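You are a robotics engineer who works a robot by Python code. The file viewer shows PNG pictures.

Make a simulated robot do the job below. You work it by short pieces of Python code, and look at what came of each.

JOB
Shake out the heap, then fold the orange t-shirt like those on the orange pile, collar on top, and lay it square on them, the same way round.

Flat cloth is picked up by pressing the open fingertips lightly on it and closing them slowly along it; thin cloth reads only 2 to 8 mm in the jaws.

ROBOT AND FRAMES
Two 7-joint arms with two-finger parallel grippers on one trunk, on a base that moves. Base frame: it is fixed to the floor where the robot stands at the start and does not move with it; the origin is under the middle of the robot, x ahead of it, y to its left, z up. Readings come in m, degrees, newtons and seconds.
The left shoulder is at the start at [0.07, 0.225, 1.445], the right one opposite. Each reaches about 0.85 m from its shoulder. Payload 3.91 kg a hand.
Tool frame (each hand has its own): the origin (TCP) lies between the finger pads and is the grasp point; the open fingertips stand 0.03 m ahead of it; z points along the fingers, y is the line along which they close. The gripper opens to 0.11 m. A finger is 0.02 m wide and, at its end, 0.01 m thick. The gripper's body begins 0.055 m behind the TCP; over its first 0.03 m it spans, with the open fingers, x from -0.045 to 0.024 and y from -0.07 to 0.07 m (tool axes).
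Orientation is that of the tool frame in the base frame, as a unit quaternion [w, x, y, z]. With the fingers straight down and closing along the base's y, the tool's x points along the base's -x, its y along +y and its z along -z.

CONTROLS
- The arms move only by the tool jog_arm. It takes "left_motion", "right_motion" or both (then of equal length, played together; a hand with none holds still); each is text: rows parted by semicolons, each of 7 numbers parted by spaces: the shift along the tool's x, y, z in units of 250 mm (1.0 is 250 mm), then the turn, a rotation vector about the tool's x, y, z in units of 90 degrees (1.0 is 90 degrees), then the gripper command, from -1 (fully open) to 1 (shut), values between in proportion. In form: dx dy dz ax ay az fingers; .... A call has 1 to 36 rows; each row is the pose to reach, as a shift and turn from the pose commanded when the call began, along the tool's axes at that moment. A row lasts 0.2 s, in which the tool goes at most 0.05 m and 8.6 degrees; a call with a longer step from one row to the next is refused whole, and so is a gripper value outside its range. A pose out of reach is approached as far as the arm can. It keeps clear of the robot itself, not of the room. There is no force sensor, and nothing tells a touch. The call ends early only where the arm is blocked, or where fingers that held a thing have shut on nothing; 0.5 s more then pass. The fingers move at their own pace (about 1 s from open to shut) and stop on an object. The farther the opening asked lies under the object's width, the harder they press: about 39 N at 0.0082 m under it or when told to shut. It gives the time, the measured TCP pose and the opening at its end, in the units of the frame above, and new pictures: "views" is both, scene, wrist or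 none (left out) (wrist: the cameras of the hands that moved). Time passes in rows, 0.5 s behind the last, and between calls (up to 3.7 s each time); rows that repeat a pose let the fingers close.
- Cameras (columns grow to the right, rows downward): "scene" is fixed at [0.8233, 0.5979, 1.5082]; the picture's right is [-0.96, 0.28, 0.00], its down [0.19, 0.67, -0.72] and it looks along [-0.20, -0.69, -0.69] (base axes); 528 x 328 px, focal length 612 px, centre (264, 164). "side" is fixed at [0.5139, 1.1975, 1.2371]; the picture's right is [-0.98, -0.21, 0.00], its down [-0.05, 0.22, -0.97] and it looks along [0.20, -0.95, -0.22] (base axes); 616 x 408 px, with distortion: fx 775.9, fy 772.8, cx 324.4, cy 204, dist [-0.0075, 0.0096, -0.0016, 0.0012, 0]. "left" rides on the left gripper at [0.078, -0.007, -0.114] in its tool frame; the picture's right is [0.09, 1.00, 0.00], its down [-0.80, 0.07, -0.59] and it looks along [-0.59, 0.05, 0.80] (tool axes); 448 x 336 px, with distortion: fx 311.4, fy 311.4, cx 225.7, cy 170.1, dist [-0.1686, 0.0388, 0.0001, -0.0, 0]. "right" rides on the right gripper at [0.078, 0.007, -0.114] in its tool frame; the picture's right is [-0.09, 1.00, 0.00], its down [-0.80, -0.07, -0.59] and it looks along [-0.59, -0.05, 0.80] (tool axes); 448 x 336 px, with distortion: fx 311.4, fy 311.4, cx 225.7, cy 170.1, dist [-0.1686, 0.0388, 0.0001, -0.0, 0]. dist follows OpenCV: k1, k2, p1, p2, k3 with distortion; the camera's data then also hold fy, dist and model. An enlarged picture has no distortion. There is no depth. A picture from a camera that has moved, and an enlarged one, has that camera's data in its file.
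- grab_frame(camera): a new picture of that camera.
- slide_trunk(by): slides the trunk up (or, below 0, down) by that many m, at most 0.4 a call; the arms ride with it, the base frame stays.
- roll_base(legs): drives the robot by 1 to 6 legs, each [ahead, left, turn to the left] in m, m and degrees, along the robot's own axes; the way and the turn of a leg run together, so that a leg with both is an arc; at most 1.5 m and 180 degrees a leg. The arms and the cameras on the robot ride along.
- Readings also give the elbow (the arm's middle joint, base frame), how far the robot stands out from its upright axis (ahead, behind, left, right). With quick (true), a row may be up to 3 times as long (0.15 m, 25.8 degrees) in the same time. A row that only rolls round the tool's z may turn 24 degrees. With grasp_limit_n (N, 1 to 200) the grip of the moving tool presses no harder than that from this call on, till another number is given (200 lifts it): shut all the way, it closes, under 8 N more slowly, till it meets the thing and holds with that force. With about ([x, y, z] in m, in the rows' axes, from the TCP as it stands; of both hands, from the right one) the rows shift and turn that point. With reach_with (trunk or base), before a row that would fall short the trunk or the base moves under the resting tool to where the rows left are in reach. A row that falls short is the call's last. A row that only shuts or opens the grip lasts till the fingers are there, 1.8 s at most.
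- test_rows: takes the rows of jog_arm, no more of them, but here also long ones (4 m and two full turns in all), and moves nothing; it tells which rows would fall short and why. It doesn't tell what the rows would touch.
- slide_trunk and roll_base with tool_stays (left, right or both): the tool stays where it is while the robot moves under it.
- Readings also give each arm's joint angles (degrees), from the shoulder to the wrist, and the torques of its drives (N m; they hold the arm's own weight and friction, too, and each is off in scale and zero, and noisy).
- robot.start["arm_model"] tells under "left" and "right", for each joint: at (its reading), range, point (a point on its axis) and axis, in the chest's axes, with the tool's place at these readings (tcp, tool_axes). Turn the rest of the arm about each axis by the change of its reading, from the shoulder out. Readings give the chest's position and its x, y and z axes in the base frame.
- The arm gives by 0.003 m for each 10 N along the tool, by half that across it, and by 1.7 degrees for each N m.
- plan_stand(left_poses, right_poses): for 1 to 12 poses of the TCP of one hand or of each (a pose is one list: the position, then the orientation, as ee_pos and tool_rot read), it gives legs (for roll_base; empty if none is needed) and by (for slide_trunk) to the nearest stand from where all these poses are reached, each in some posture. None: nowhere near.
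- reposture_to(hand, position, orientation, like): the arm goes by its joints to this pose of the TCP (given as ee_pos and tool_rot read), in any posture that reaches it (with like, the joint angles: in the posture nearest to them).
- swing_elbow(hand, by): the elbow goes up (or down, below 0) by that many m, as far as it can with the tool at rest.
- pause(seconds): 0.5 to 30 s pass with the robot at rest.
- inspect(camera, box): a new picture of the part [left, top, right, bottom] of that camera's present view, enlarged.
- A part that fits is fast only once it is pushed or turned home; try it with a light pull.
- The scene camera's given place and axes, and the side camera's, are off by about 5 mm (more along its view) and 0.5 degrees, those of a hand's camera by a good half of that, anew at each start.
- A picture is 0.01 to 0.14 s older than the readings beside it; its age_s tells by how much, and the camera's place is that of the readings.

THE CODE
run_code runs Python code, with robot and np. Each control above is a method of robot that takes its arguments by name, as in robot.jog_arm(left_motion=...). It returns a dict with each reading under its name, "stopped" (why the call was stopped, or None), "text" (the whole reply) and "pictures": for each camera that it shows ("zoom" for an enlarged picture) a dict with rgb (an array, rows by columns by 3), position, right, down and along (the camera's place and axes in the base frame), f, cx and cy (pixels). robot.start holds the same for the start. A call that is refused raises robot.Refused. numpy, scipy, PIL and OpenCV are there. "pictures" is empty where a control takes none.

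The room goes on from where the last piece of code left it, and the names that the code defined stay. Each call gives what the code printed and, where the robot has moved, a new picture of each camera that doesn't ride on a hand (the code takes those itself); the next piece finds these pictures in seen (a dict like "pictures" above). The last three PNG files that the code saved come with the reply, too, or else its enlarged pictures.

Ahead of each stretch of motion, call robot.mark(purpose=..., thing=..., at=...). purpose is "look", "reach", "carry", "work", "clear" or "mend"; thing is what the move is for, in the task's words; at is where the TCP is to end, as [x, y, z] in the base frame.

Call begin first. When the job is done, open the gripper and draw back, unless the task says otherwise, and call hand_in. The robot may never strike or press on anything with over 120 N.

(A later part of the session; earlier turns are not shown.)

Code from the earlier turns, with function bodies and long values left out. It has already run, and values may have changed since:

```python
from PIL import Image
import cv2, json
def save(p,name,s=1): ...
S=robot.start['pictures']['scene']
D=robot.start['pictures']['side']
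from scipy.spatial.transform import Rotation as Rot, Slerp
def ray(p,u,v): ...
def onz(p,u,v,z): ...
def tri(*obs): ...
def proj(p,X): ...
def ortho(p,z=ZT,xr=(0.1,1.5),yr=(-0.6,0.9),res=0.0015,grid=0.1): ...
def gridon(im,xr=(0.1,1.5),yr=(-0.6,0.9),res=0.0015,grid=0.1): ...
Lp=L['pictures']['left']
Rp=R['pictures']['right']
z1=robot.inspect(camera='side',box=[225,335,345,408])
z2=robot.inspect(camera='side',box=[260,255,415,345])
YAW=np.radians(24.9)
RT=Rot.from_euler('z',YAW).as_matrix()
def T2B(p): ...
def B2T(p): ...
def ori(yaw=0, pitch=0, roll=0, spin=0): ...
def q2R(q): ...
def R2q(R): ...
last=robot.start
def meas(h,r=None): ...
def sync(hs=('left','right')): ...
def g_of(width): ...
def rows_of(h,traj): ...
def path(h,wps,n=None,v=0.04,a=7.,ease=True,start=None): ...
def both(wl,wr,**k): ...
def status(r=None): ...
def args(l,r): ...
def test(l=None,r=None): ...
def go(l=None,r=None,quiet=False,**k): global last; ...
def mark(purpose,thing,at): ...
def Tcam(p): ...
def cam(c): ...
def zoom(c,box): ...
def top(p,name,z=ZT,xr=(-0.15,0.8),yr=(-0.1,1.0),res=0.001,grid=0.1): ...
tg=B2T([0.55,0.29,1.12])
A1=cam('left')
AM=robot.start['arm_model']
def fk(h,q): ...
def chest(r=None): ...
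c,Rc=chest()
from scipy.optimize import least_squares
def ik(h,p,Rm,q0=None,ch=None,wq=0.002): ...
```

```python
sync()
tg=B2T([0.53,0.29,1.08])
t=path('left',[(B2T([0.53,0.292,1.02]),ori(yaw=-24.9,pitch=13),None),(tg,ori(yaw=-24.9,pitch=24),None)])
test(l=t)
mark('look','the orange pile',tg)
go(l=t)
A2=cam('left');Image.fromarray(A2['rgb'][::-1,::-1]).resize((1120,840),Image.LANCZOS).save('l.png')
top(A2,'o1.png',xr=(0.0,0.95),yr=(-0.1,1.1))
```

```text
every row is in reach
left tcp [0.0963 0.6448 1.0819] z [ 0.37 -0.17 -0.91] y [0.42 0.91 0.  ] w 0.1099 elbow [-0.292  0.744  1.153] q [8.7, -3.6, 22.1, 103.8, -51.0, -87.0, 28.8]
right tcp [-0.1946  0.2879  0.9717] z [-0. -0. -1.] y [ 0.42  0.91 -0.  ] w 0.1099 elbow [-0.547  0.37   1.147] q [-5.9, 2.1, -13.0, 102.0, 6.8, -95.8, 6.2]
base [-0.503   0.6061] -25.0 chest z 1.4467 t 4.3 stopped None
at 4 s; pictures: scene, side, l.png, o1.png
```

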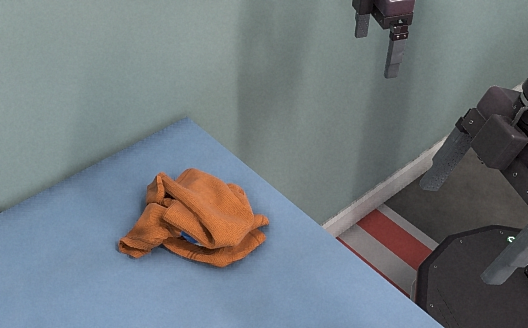

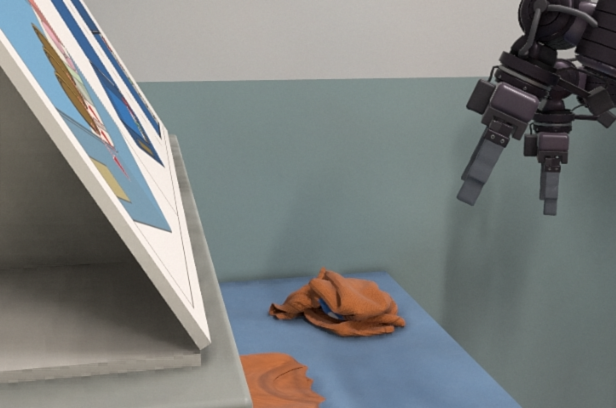

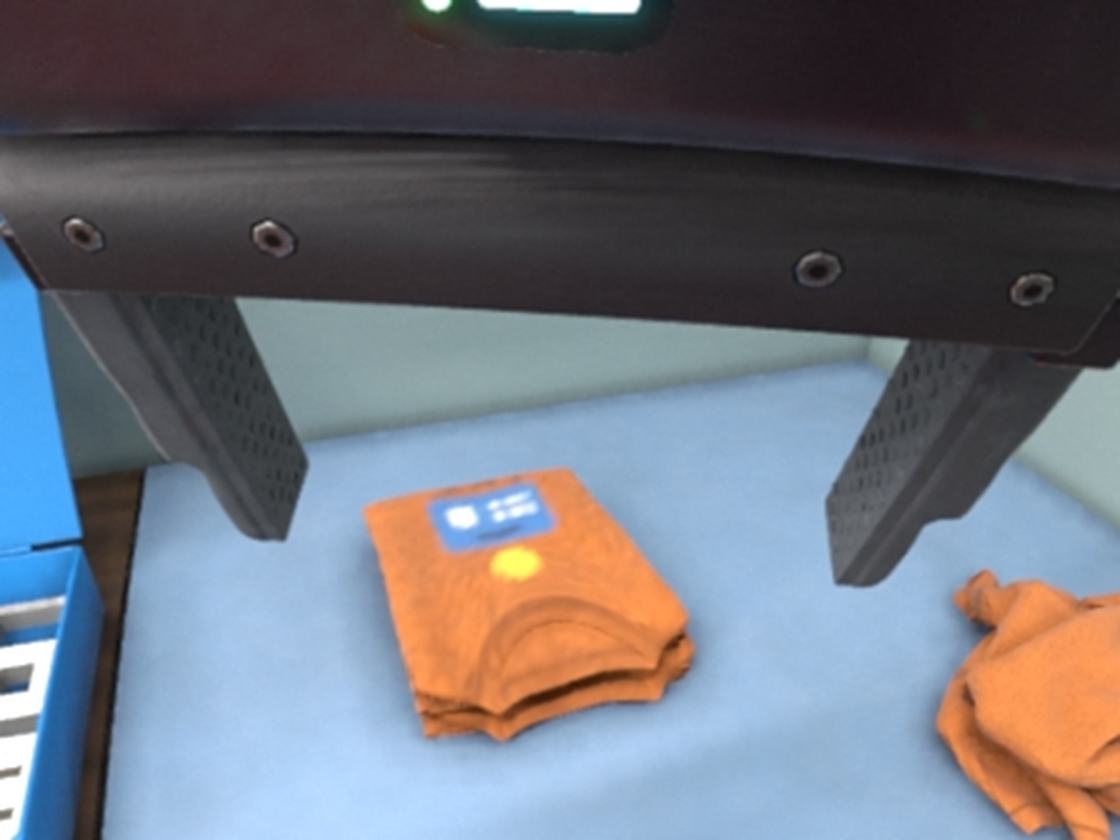

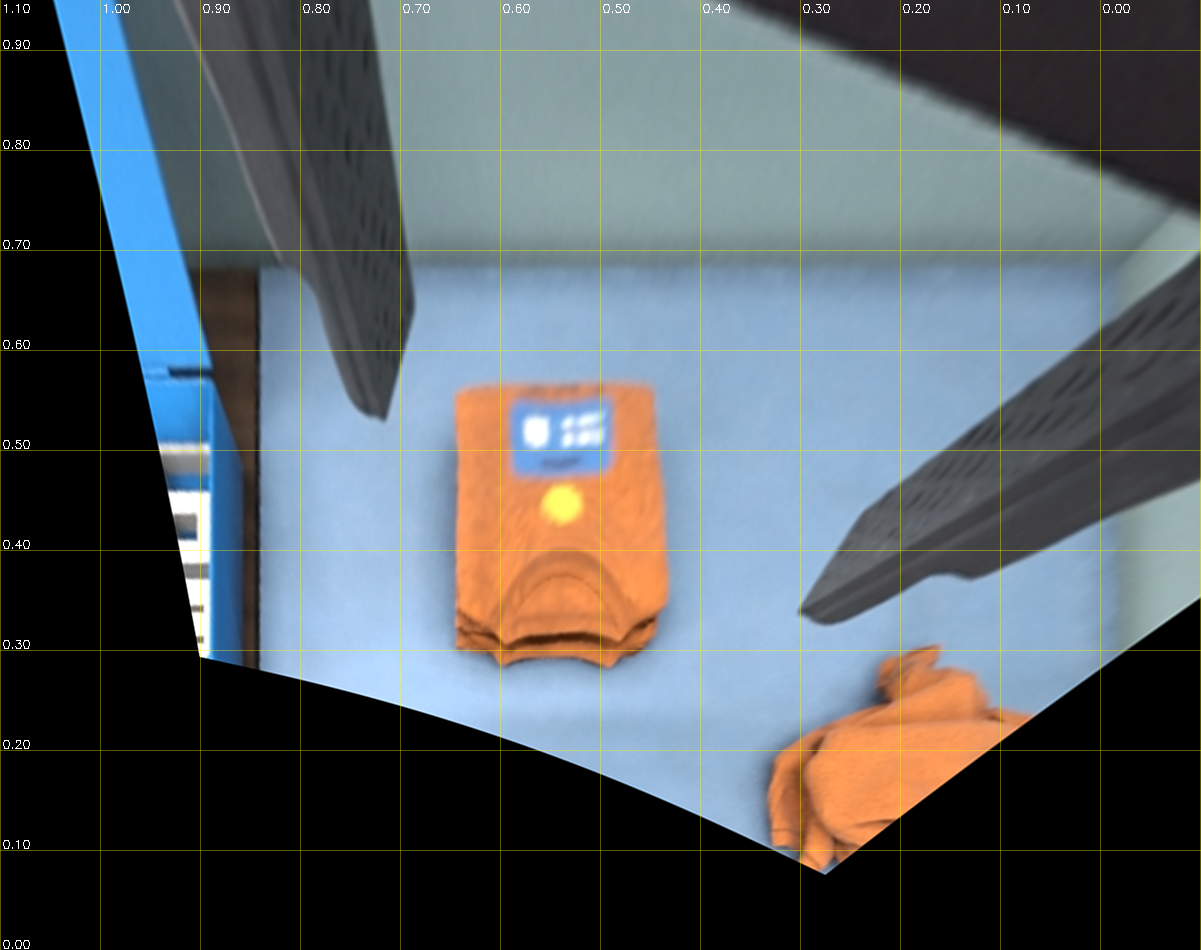

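```python
ST=Tcam(S);DT=Tcam(D);Z1=Tcam(z1['pictures']['zoom']);L0=Tcam(Lp)
P2=zoom('left',[150,25,330,160]);Image.fromarray(P2['rgb'][::-1,::-1]).resize((1120,840),Image.LANCZOS).save('l.png')
top(P2,'o1.png',z=0.77,xr=(0.22,0.62),yr=(0.36,0.72),res=0.0004,grid=0.05)
f=lambda u,v:(447.5-u/2.5+0.0,335.5-v/2.5)
print('top collar left',tri((A2,*f(500,713)),(A1,*f(525,460)),(Z1,826/1.6,556/1.6)))
print('top collar right',tri((A2,*f(657,668)),(A1,*f(690,411)),(Z1,678/1.6,287/1.6)))
print('low collar right',tri((A2,*f(660,699)),(A1,*f(693,442)),(Z1,724/1.6,398/1.6)))
```

```text
top collar left (array([0.2711, 0.6048, 0.7831]), [0.0021, 0.0017, 0.0038])
top collar right (array([0.2734, 0.503 , 0.7822]), [0.0029, 0.0014, 0.0041])
low collar right (array([0.2658, 0.5019, 0.7611]), [0.0027, 0.0021, 0.0047])
at 4 s; pictures: l.png, o1.png
```

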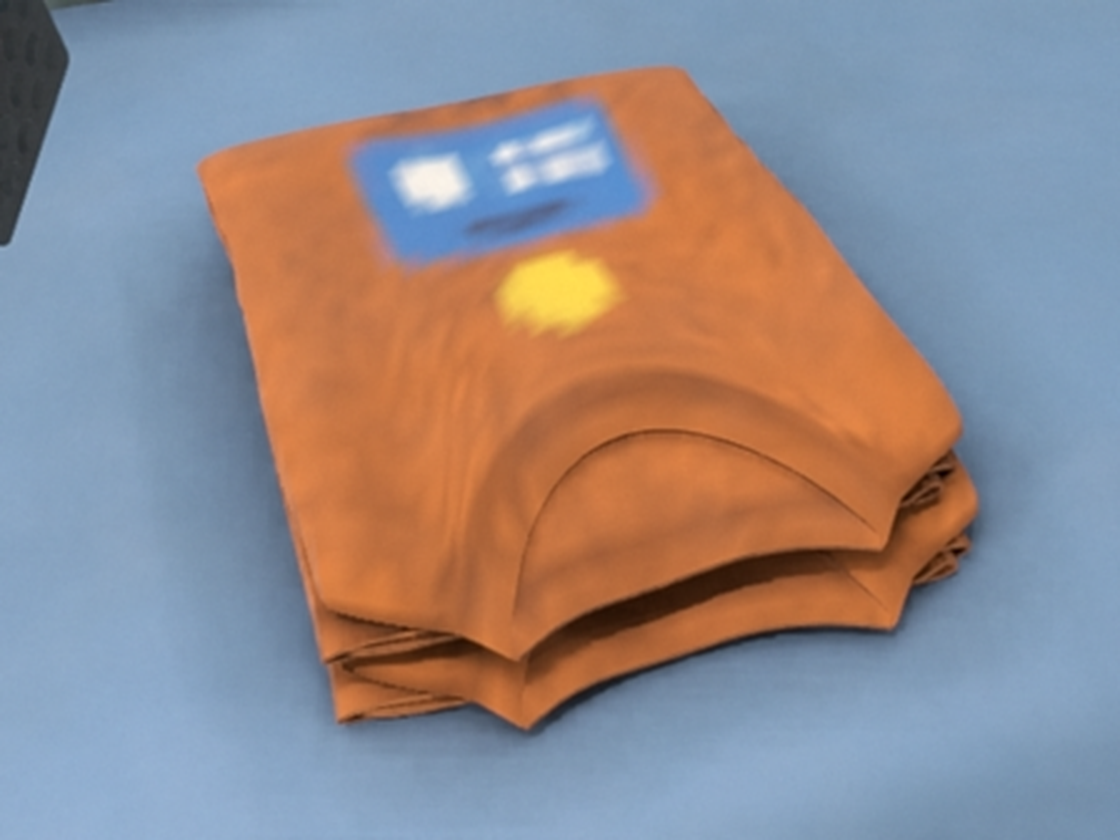

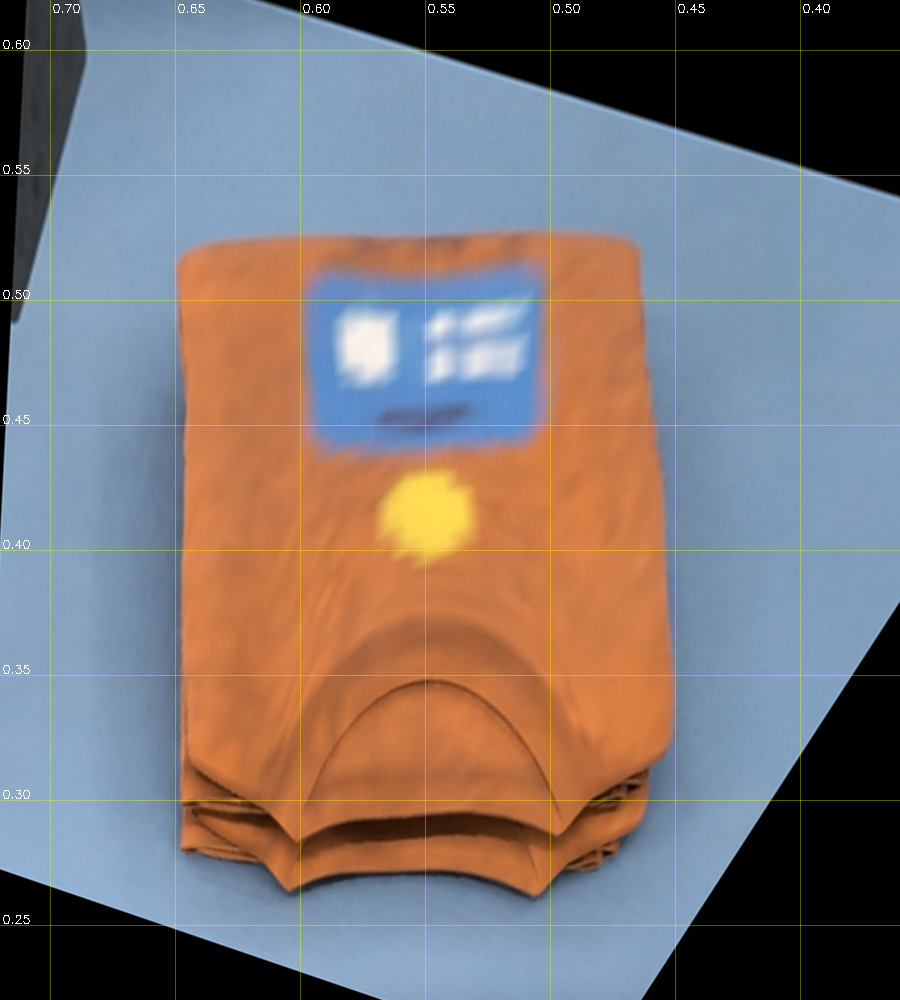

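```python
R1=cam('right');S1=cam('scene')
top(R1,'o1.png',z=0,xr=(-0.7,0.8),yr=(-0.3,1.3),res=0.0016)
top(S1,'o2.png',z=0,xr=(-1.0,0.5),yr=(-0.3,1.3),res=0.0016)
zz=zoom('scene',[380,170,528,328]);save(zz,'z.png',2)
```

```text
at 4 s; pictures: o1.png, o2.png, z.png
```

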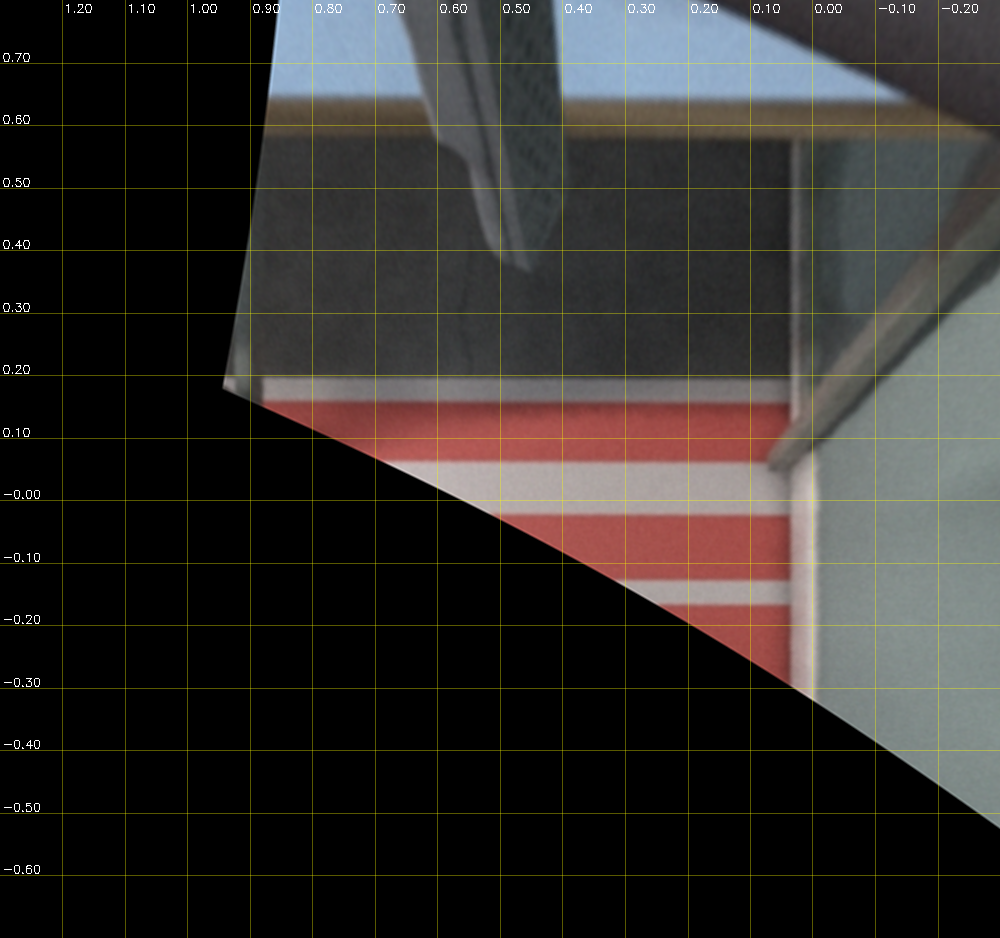

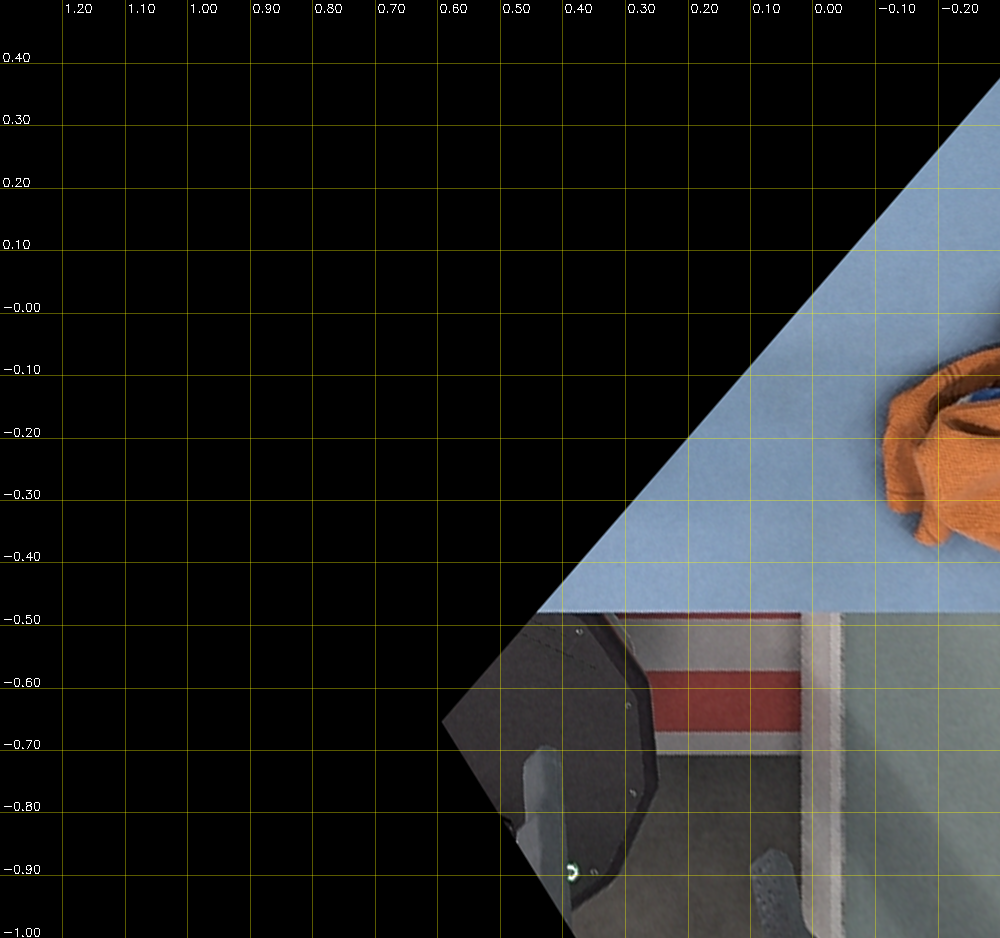

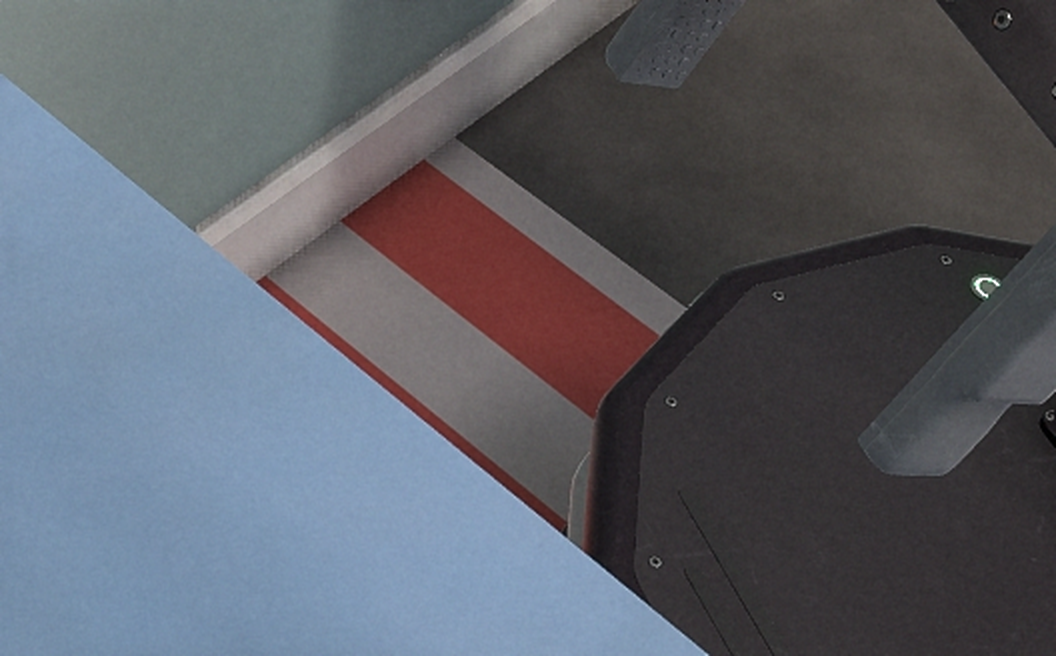

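```python
def base(r=None):
    r=r or last
    x,y,hd=r['robot x, y, heading'];return B2T([x,y,0])[:2],hd-np.degrees(YAW)
def leg_to(u,w,hd):
    p,h0=base();th=np.radians(hd-h0);c,s=np.cos(np.radians(h0)),np.sin(np.radians(h0))
    d=np.array([[c,s],[-s,c]])@(np.array([u,w])-p)
    V=np.eye(2) if abs(th)<1e-6 else np.array([[np.sin(th),-(1-np.cos(th))],[1-np.cos(th),np.sin(th)]])/th
    a=np.linalg.solve(V,d);return [float(a[0]),float(a[1]),float(hd-h0)]
def drive(u,w,hd,**k):
    global last
    last=robot.roll_base(legs=[leg_to(u,w,hd)],**k);sync();status()
    if last['stopped']: print(last['text'])
print(leg_to(-0.35,0.45,0))
mark('reach','the heap',[0.065,0.29,0.97])
drive(-0.35,0.45,0)
R2=cam('right');L2=cam('left')
def up(p,name,s=2.5): Image.fromarray(p['rgb'][::-1,::-1]).resize((int(p['rgb'].shape[1]*s),int(p['rgb'].shape[0]*s)),Image.LANCZOS).save(name)
up(R2,'r.png');up(L2,'l.png')
```

```text
[0.18458346233605882, -0.12025025053097133, 25.0]
left tcp [0.178  0.74   1.0819] z [ 0.41  0.01 -0.91] y [-0.01  1.    0.  ] w 0.1099 elbow [-0.216  0.664  1.153] q [8.7, -3.6, 22.2, 103.9, -51.0, -87.0, 28.7]
right tcp [0.0662 0.2935 0.9714] z [-0.  0. -1.] y [-0.01  1.    0.  ] w 0.1099 elbow [-0.289  0.219  1.147] q [-5.9, 2.1, -13.0, 102.0, 6.8, -95.8, 6.2]
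base [-0.3519  0.4504] 0.7 chest z 1.4467 t 6.7 stopped None
at 7 s; pictures: scene, side, r.png, l.png
```

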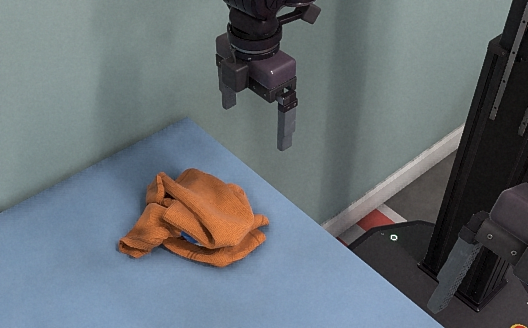

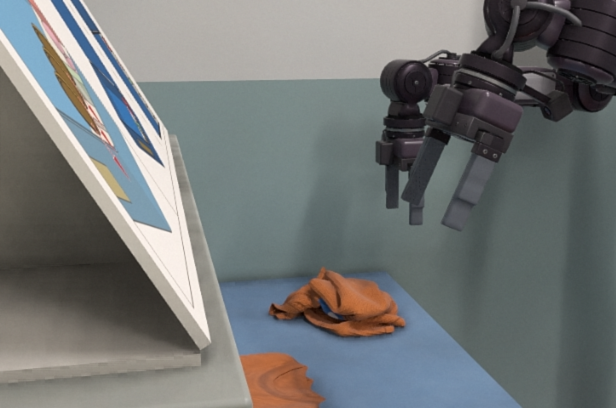

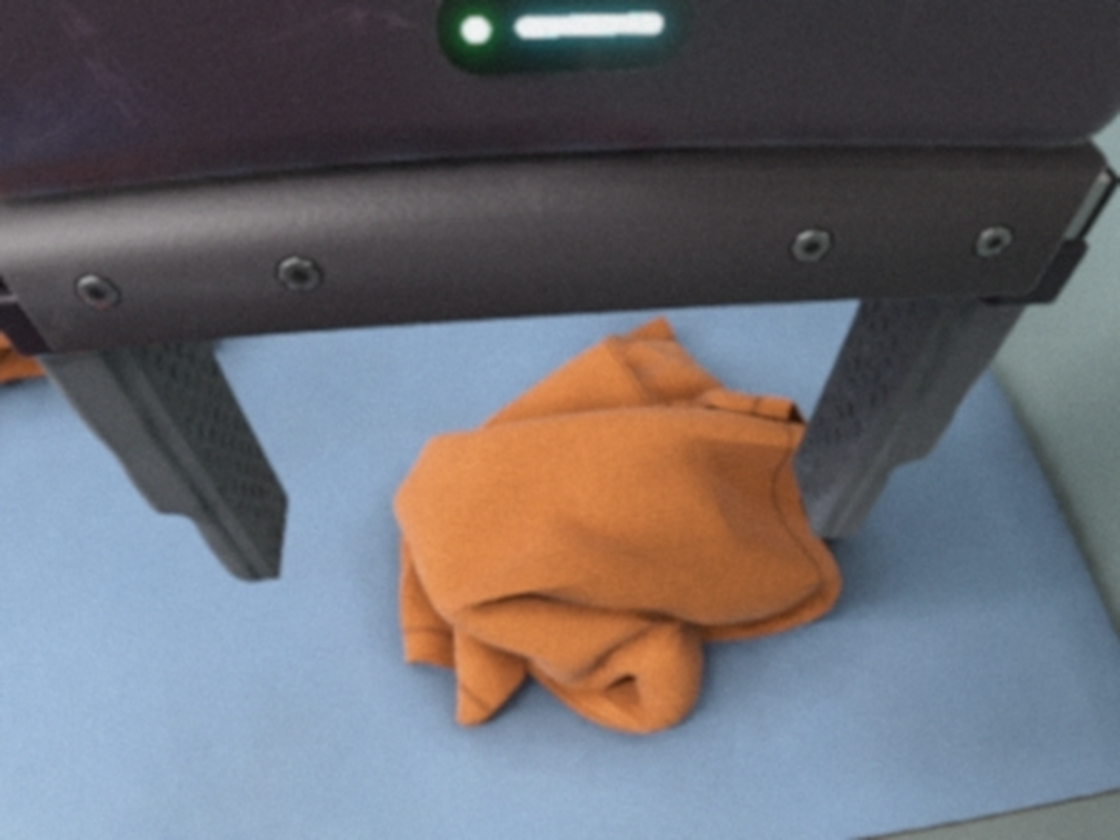

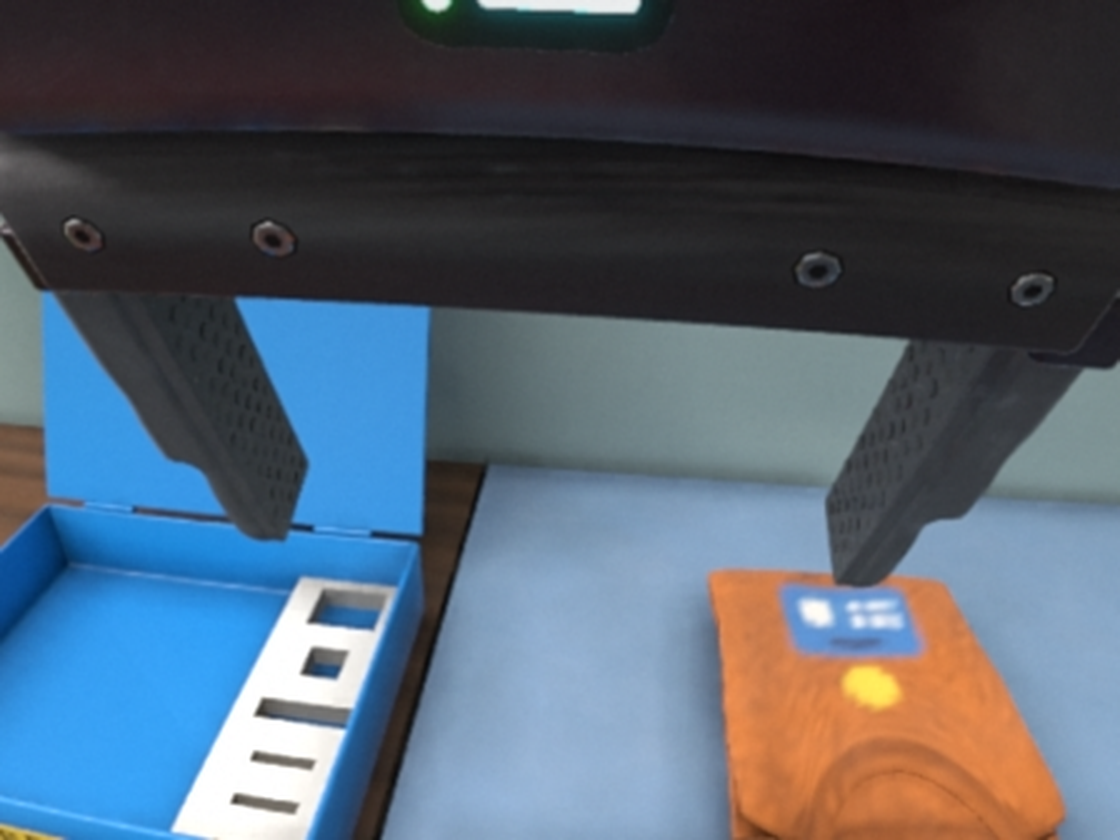

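```python
H1=zoom('right',[95,35,310,215]);up(H1,'r.png',2.6)
H2=zoom('scene',[135,160,215,215]);save(H2,'z1.png',2)
H3=zoom('scene',[105,195,185,265]);save(H3,'z2.png',2)
```

```text
at 7 s; pictures: r.png, z1.png, z2.png
```

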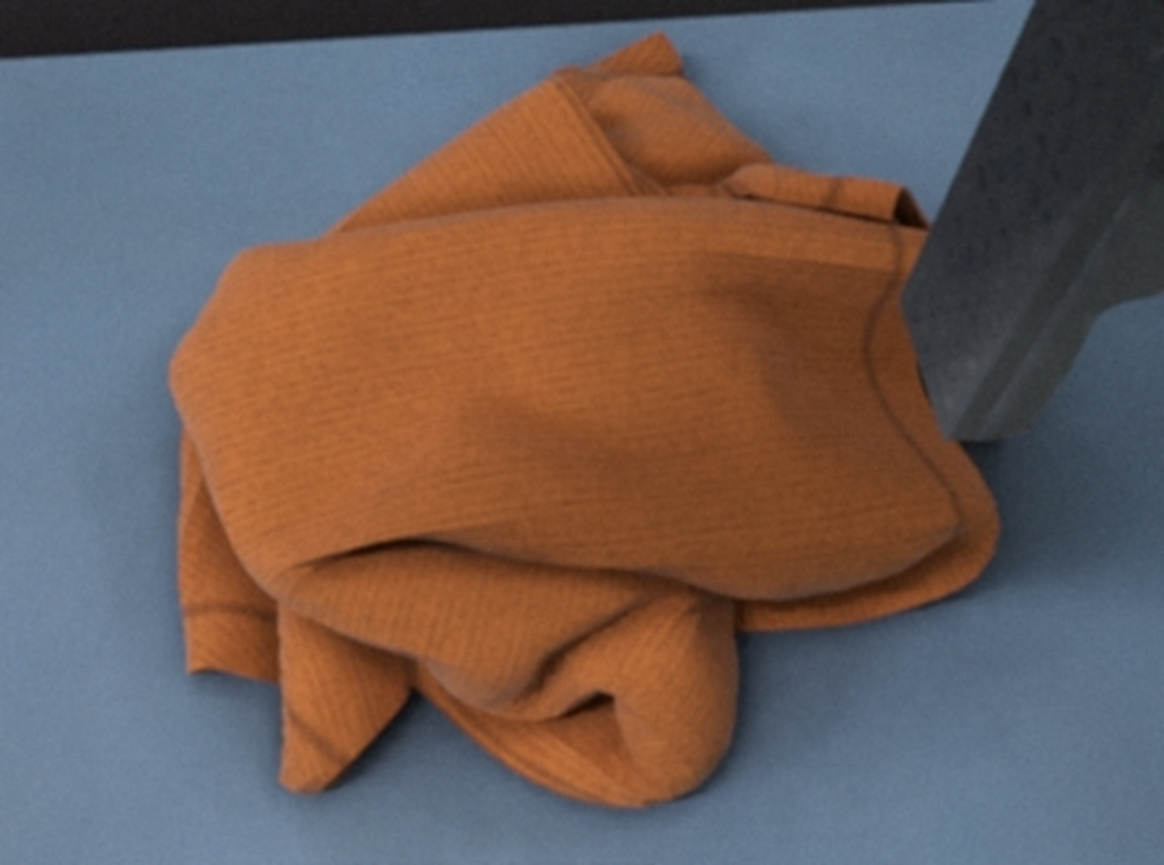

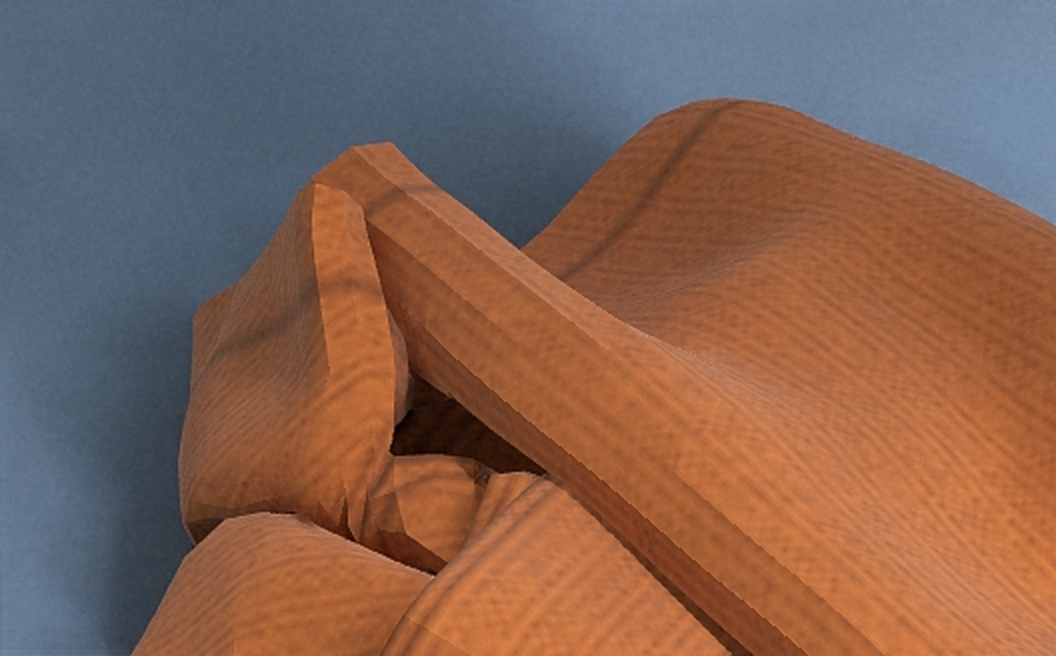

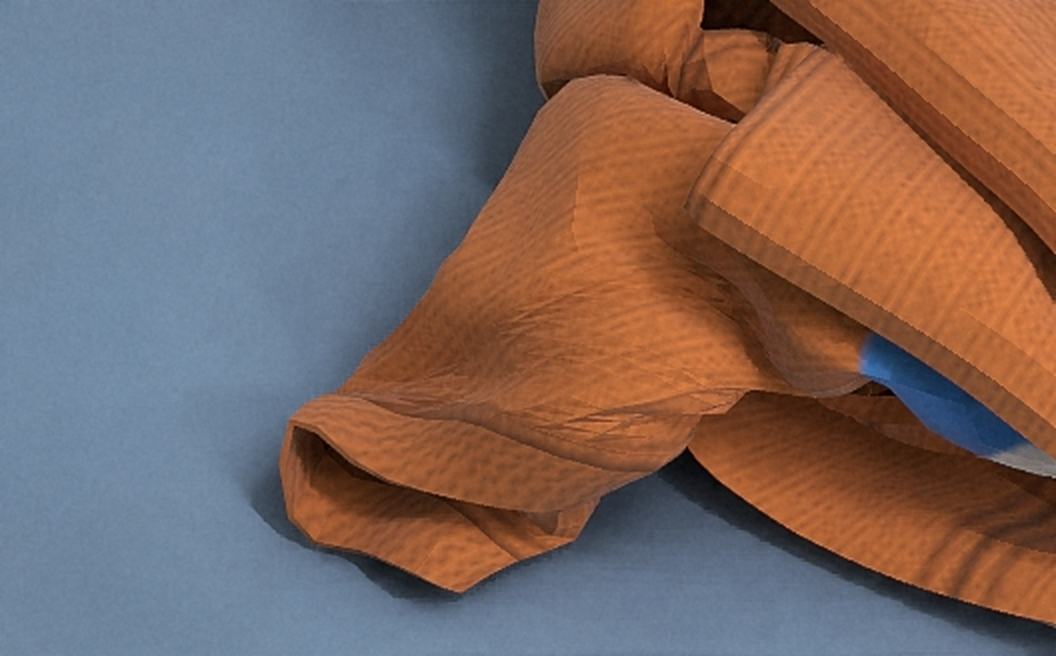

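```python
def un(p,x,y,s): # pixel of a flipped, scaled picture
    h,w=p['rgb'].shape[:2];return (p,w-1-((x+.5)/s-.5),h-1-((y+.5)/s-.5))
def sc(p,x,y,s): return (p,(x+.5)/s-.5,(y+.5)/s-.5)
Z2=Tcam(z2['pictures']['zoom'])
print('sleeve peak',tri(un(H1,905,187,2.6),sc(H2,315,185,2),sc(Z2,403,117,1.6)))
print('sleeve stitch',tri(un(H1,835,178,2.6),sc(H2,325,280,2)))
print('ridge stitch',tri(un(H1,893,225,2.6),sc(H2,400,190,2)))
print('near hem fold',tri(un(H1,955,525,2.6),sc(H2,735,100,2)))
print('seam corner',tri(un(H1,555,75,2.6),sc(H3,688,207,2),sc(Z2,310,218,1.6)))
print('collar tip',tri(un(H1,660,35,2.6),sc(H3,292,422,2),sc(Z2,77,347,1.6)))
print('cuff tip',tri(un(H1,300,790,2.6),sc(ST,672,552,2.5),sc(Z2,920,480,1.6)))
R3=zoom('right',[105,130,195,190]);up(R3,'r.png',2.4)
H4=zoom('side',[295,260,355,300]);save(H4,'z1.png',1.6)
```

```text
sleeve peak (array([0.1766, 0.179 , 0.8213]), [0.003, 0.0053, 0.0051])
sleeve stitch (array([0.1837, 0.1941, 0.8241]), [0.0031, 0.0031])
ridge stitch (array([0.1675, 0.1859, 0.8253]), [0.0017, 0.0017])
near hem fold (array([0.1084, 0.1791, 0.7972]), [0.004, 0.004])
seam corner (array([0.2189, 0.2556, 0.8202]), [0.003, 0.0053, 0.0052])
collar tip (array([0.2748, 0.2144, 0.7732]), [0.0028, 0.0055, 0.0045])
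cuff tip (array([0.0706, 0.3257, 0.7601]), [0.0031, 0.0059, 0.0046])
at 7 s; pictures: r.png, z1.png
```

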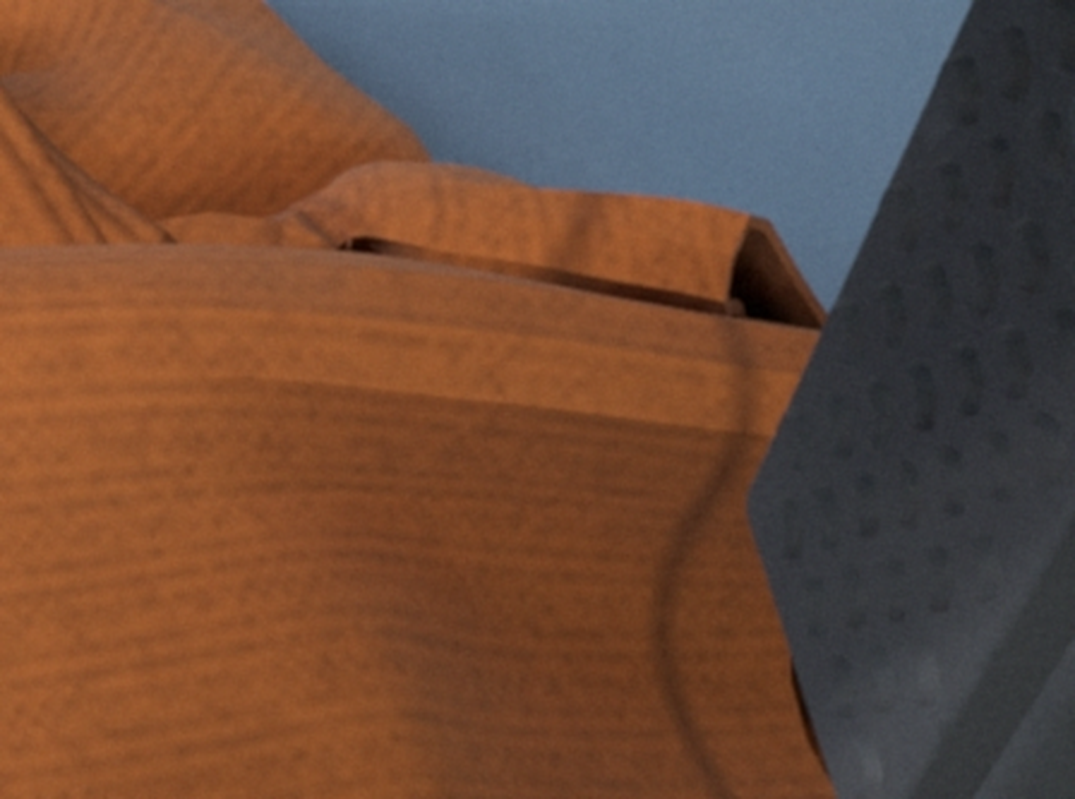

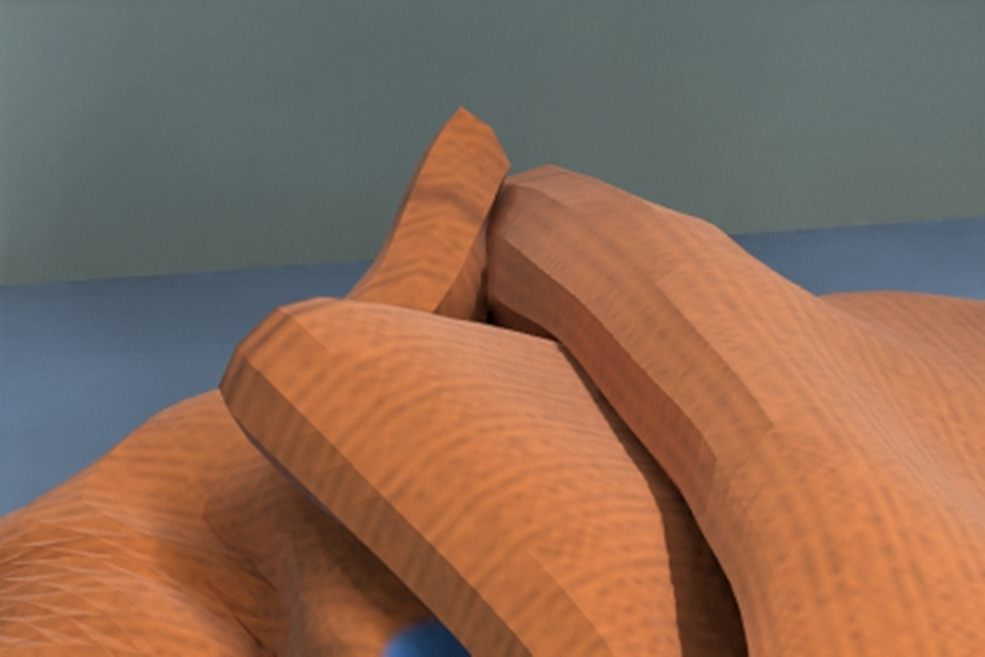

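```python
def tips(h,r=None):
    r=r or last;p,Rm=meas(h,r);w=r[h+'_width']/2
    return np.array([p+Rm@np.array([x,s*(w+t),0.03]) for s in(-1,1) for t in(0,0.01) for x in(-0.01,0.01)])
def drawpts(p,X,s=2,flip=False):
    im=cv2.resize(p['rgb'],None,fx=s,fy=s,interpolation=cv2.INTER_CUBIC)
    for i,(u,v) in enumerate(proj(p,X)):
        if abs(u)<5000 and abs(v)<5000:
            c=(int(round((u+.5)*s-.5)),int(round((v+.5)*s-.5)));cv2.circle(im,c,3,(255,0,0),-1);cv2.putText(im,str(i),(c[0]+4,c[1]-4),0,0.5,(255,255,0),1)
    return im[::-1,::-1] if flip else im
C1=zoom('scene',[205,85,315,160]);C2=zoom('side',[375,175,485,240])
Image.fromarray(drawpts(C1,tips('right'))).save('z1.png')
Image.fromarray(drawpts(C2,np.r_[tips('right'),tips('left')],1.8)).save('z2.png')
C3=zoom('right',[0,70,448,200]);C4=zoom('left',[0,70,448,200])
Image.fromarray(np.vstack([drawpts(R2,tips('right'),3)[200:600],drawpts(L2,tips('left'),3)[200:600]])).save('z3.png')
```

```text
at 7 s; pictures: z1.png, z2.png, z3.png
```

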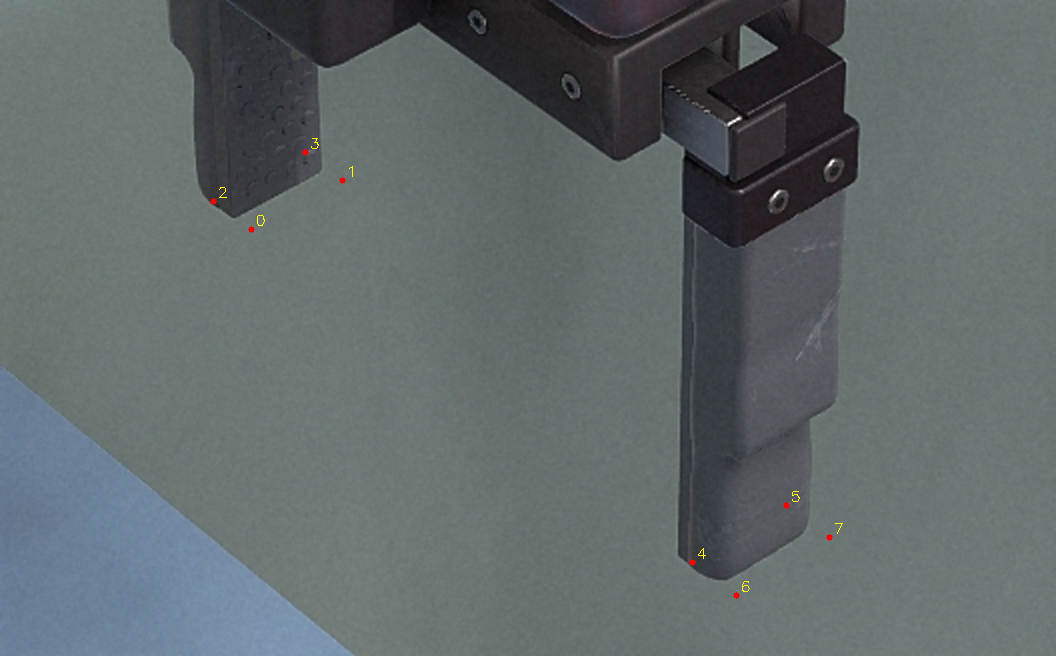

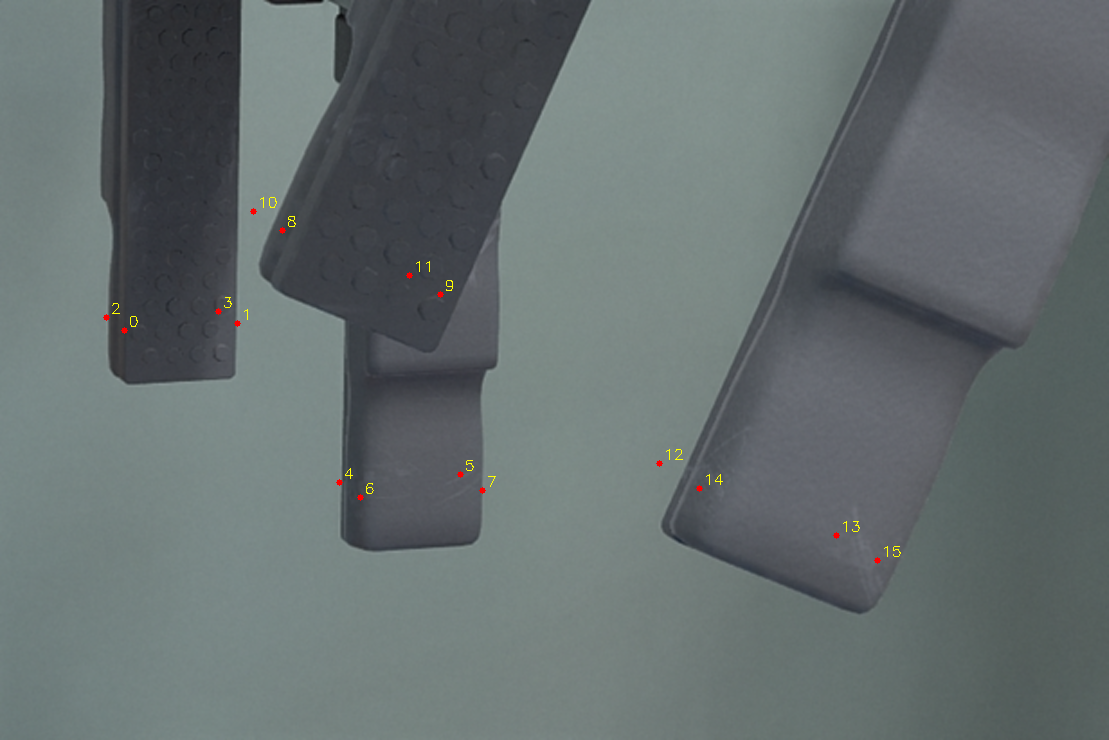

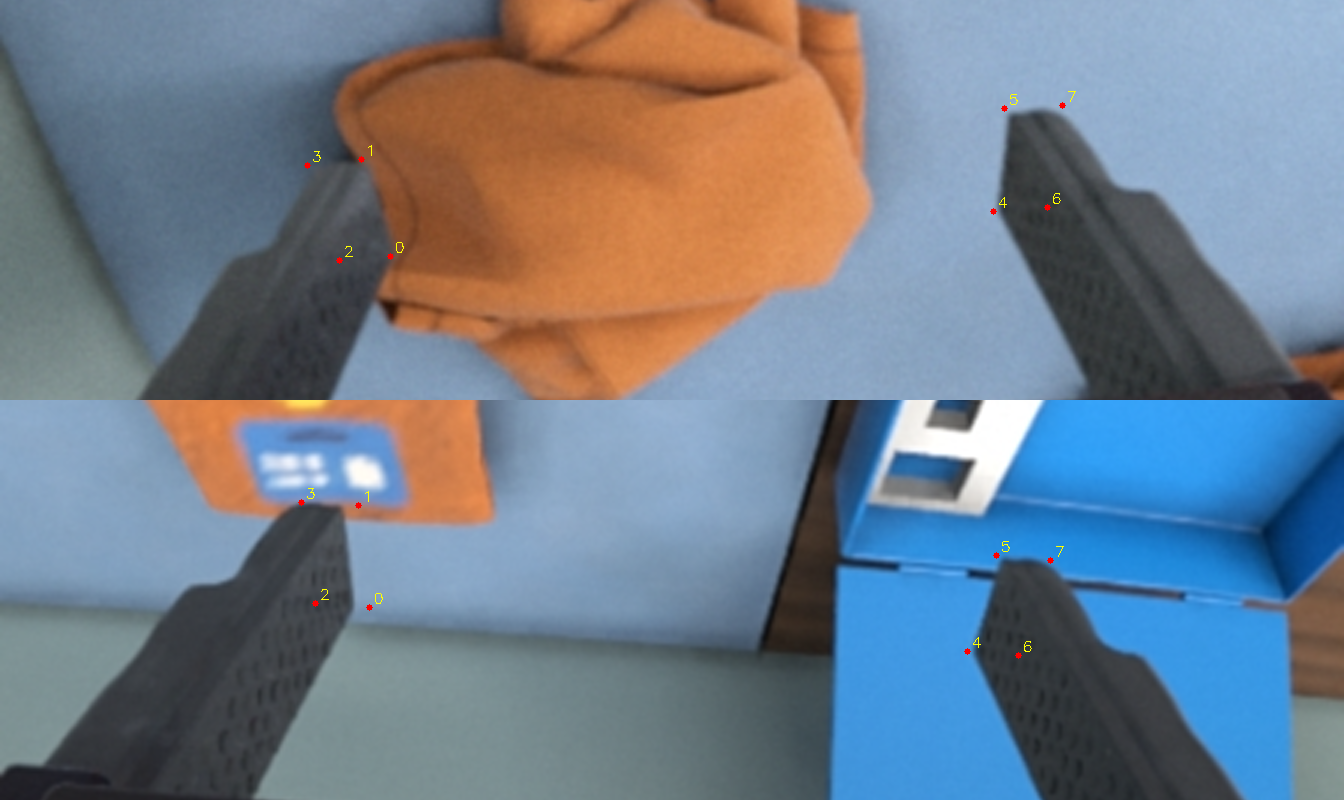

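```python
NAMES=['scene','side','left','right']
COR={n:np.zeros(6) for n in NAMES}
def fix(p,n,c=None):
    c=COR[n] if c is None else c
    A=np.stack([p['right'],p['down'],p['along']],1);q=dict(p)
    q['position']=p['position']+A@c[:3];B=A@Rot.from_rotvec(c[3:]).as_matrix()
    q['right'],q['down'],q['along']=B.T;return q
R0p=Tcam(Rp)
tr,tl=tips('right'),tips('left')
known=[('scene',sc(C1,234,217,2),tr[0]),('scene',sc(C1,322,171,2),tr[1]),('scene',sc(C1,678,556,2),tr[4]),
('side',sc(C2,127,384,1.8),tr[0]),('side',sc(C2,235,378,1.8),tr[1]),('side',sc(C2,341,538,1.8),tr[4]),('side',sc(C2,275,286,1.8),tl[0]),('side',sc(C2,433,354,1.8),tl[1]),('side',sc(C2,660,529,1.8),tl[4]),
('right',sc(R2,389,457,3),tr[0]),('right',sc(R2,360,362,3),tr[1]),('right',sc(R2,1000,412,3),tr[4]),('right',sc(R2,1009,314,3),tr[5]),
('left',sc(L2,354,407,3),tl[0]),('left',sc(L2,343,308,3),tl[1]),('left',sc(L2,975,451,3),tl[4]),('left',sc(L2,1002,361,3),tl[5])]
t0r,t0l=tips('right',robot.start),tips('left',robot.start)
known+=[('scene',sc(ST,888,96,2.5),t0r[0]),('scene',sc(ST,961,190,2.5),t0r[4])]
feat=[[('right',un(R3,765,217,2.4)),('scene',sc(H2,315,185,2)),('side',sc(H4,462,107,1.6))],
[('right',un(H1,555,75,2.6)),('scene',sc(H3,688,207,2)),('side',sc(H4,220,387,1.6))],
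[('right',un(H1,660,35,2.6)),('scene',sc(H3,292,422,2)),('side',sc(Z2,77,347,1.6))],
[('right',un(H1,300,790,2.6)),('scene',sc(ST,672,552,2.5)),('side',sc(Z2,920,480,1.6))],
[('left',un(P2,519,660,2.5)),('left',un(A1,525,460,2.5)),('side',sc(Z1,826,556,1.6))],
[('left',un(P2,884,549,2.5)),('left',un(A1,690,411,2.5)),('side',sc(Z1,678,287,1.6))],
[('left',un(P2,893,629,2.5)),('left',un(A1,693,442,2.5)),('side',sc(Z1,724,398,1.6))],
[('left',un(P2,559,293,2.5)),('left',un(L2,872,686,2.5))],
[('left',un(P2,432,182,2.5)),('left',un(L2,816,611,2.5))],
[('left',un(A2,146,467,2.5)),('left',un(L2,487,465,2.5))],
[('scene',sc(ST,468,293,2.5)),('side',sc(Z2,800,144,1.6))]]
front=[('scene',sc(ST,1110,820,2.5)),('scene',sc(ST,806,565,2.5)),('scene',sc(ST,468,293,2.5)),('side',sc(Z2,800,144,1.6)),('side',sc(DT,1045,815,2)),('left',sc(L0,0,104,2)),('left',sc(L0,190,0,2)),('right',un(R2,860,839,2.5)),('right',un(R2,1119,793,2.5)),('right',sc(R0p,470,415,2)),('right',sc(R0p,895,238,2))]
print(P2['rgb'].shape,H1['rgb'].shape,R3['rgb'].shape)
def resid(x,show=False):
    C={n:x[6*i:6*i+6] for i,n in enumerate(NAMES)};out=[]
    for n in NAMES:
        k=1 if n in('scene','side') else 0.6
        out+=list(C[n]/(k*np.array([.004,.004,.007,.008,.008,.008])))
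    for n,(p,u,v),X in known:
        o,d=ray(fix(p,n,C[n]),u,v);e=np.cross(d,X-o)
        out+=list(e/(0.001 if n in('scene','side') else 0.0007))
        if show: print('k',n,round(np.linalg.norm(e)*1000,1),end='; ')
    for F in feat:
        ob=[(fix(p,n,C[n]),u,v) for n,(p,u,v) in F];X,_=tri(*ob)
        for p,u,v in ob:
            o,d=ray(p,u,v);out+=list(np.cross(d,X-o)/0.0015)
        if show: print('\nf',X,_,end='')
    u0,sl,zt=x[24:]
    for n,(p,u,v) in front:
        X=onz(fix(p,n,C[n]),u,v,zt);e=X[0]-u0-sl*X[1];out.append(e/0.0015)
        if show: print('\ne',n,X,round(e*1000,1),end='')
    return np.array(out)
s=least_squares(resid,np.r_[np.zeros(24),0,0,0.74],diff_step=None,loss='soft_l1',x_scale=0.005)
resid(s.x,True);print();print(s.x[:24].reshape(4,6),s.x[24:])
```

```text
(333, 448, 3) (333, 448, 3) (333, 448, 3)
k scene 0.5; k scene 0.5; k scene 0.9; k side 0.5; k side 0.3; k side 0.4; k side 0.5; k side 0.4; k side 0.6; k right 0.3; k right 0.3; k right 0.6; k right 0.5; k left 0.6; k left 0.6; k left 0.8; k left 0.9; k scene 2.0; k scene 1.3; 
f [0.1757 0.1823 0.8282] [0.0002, 0.0002, 0.0003]
f [0.218  0.2571 0.8248] [0.0005, 0.0011, 0.0008]
f [0.2732 0.2166 0.7793] [0.0012, 0.0007, 0.0008]
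f [0.0708 0.3268 0.7662] [0.0005, 0.0006, 0.0004]
f [0.2681 0.6053 0.7893] [0.0004, 0.0004, 0.0]
f [0.2705 0.507  0.7893] [0.0006, 0.0011, 0.0006]
f [0.2629 0.506  0.7684] [0.0003, 0.0003, 0.0001]
f [0.39   0.5562 0.7911] [0.0007, 0.0007]
f [0.4541 0.5792 0.7914] [0.0005, 0.0005]
f [0.6579 0.8337 0.7543] [0.0004, 0.0004]
f [0.0106 0.0256 0.7594] [0.0005, 0.0005]
e scene [0.0134 0.6266 0.76  ] 1.0
e scene [0.0095 0.3871 0.76  ] -2.2
e scene [0.0116 0.0263 0.76  ] 1.1
e side [0.0105 0.0266 0.76  ] -0.0
e side [0.0116 0.6281 0.76  ] -0.9
e left [0.012  0.4186 0.76  ] 0.3
e left [0.0124 0.548  0.76  ] 0.2
e right [0.0118 0.1766 0.76  ] 0.8
e right [0.0103 0.0582 0.76  ] -0.3
e right [0.0088 0.1852 0.76  ] -2.2
e right [0.0128 0.4867 0.76  ] 0.8
[[-0.0015 -0.0002  0.0005 -0.0022  0.005   0.0026]
 [ 0.0014 -0.0015  0.003   0.0059 -0.0008  0.0009]
 [ 0.0007 -0.0013  0.0049 -0.0017 -0.0006  0.0003]
 [-0.0001 -0.0012  0.001  -0.0045 -0.0017 -0.0028]] [0.0104 0.0032 0.76  ]
at 7 s; pictures: none, as the robot has not moved
```

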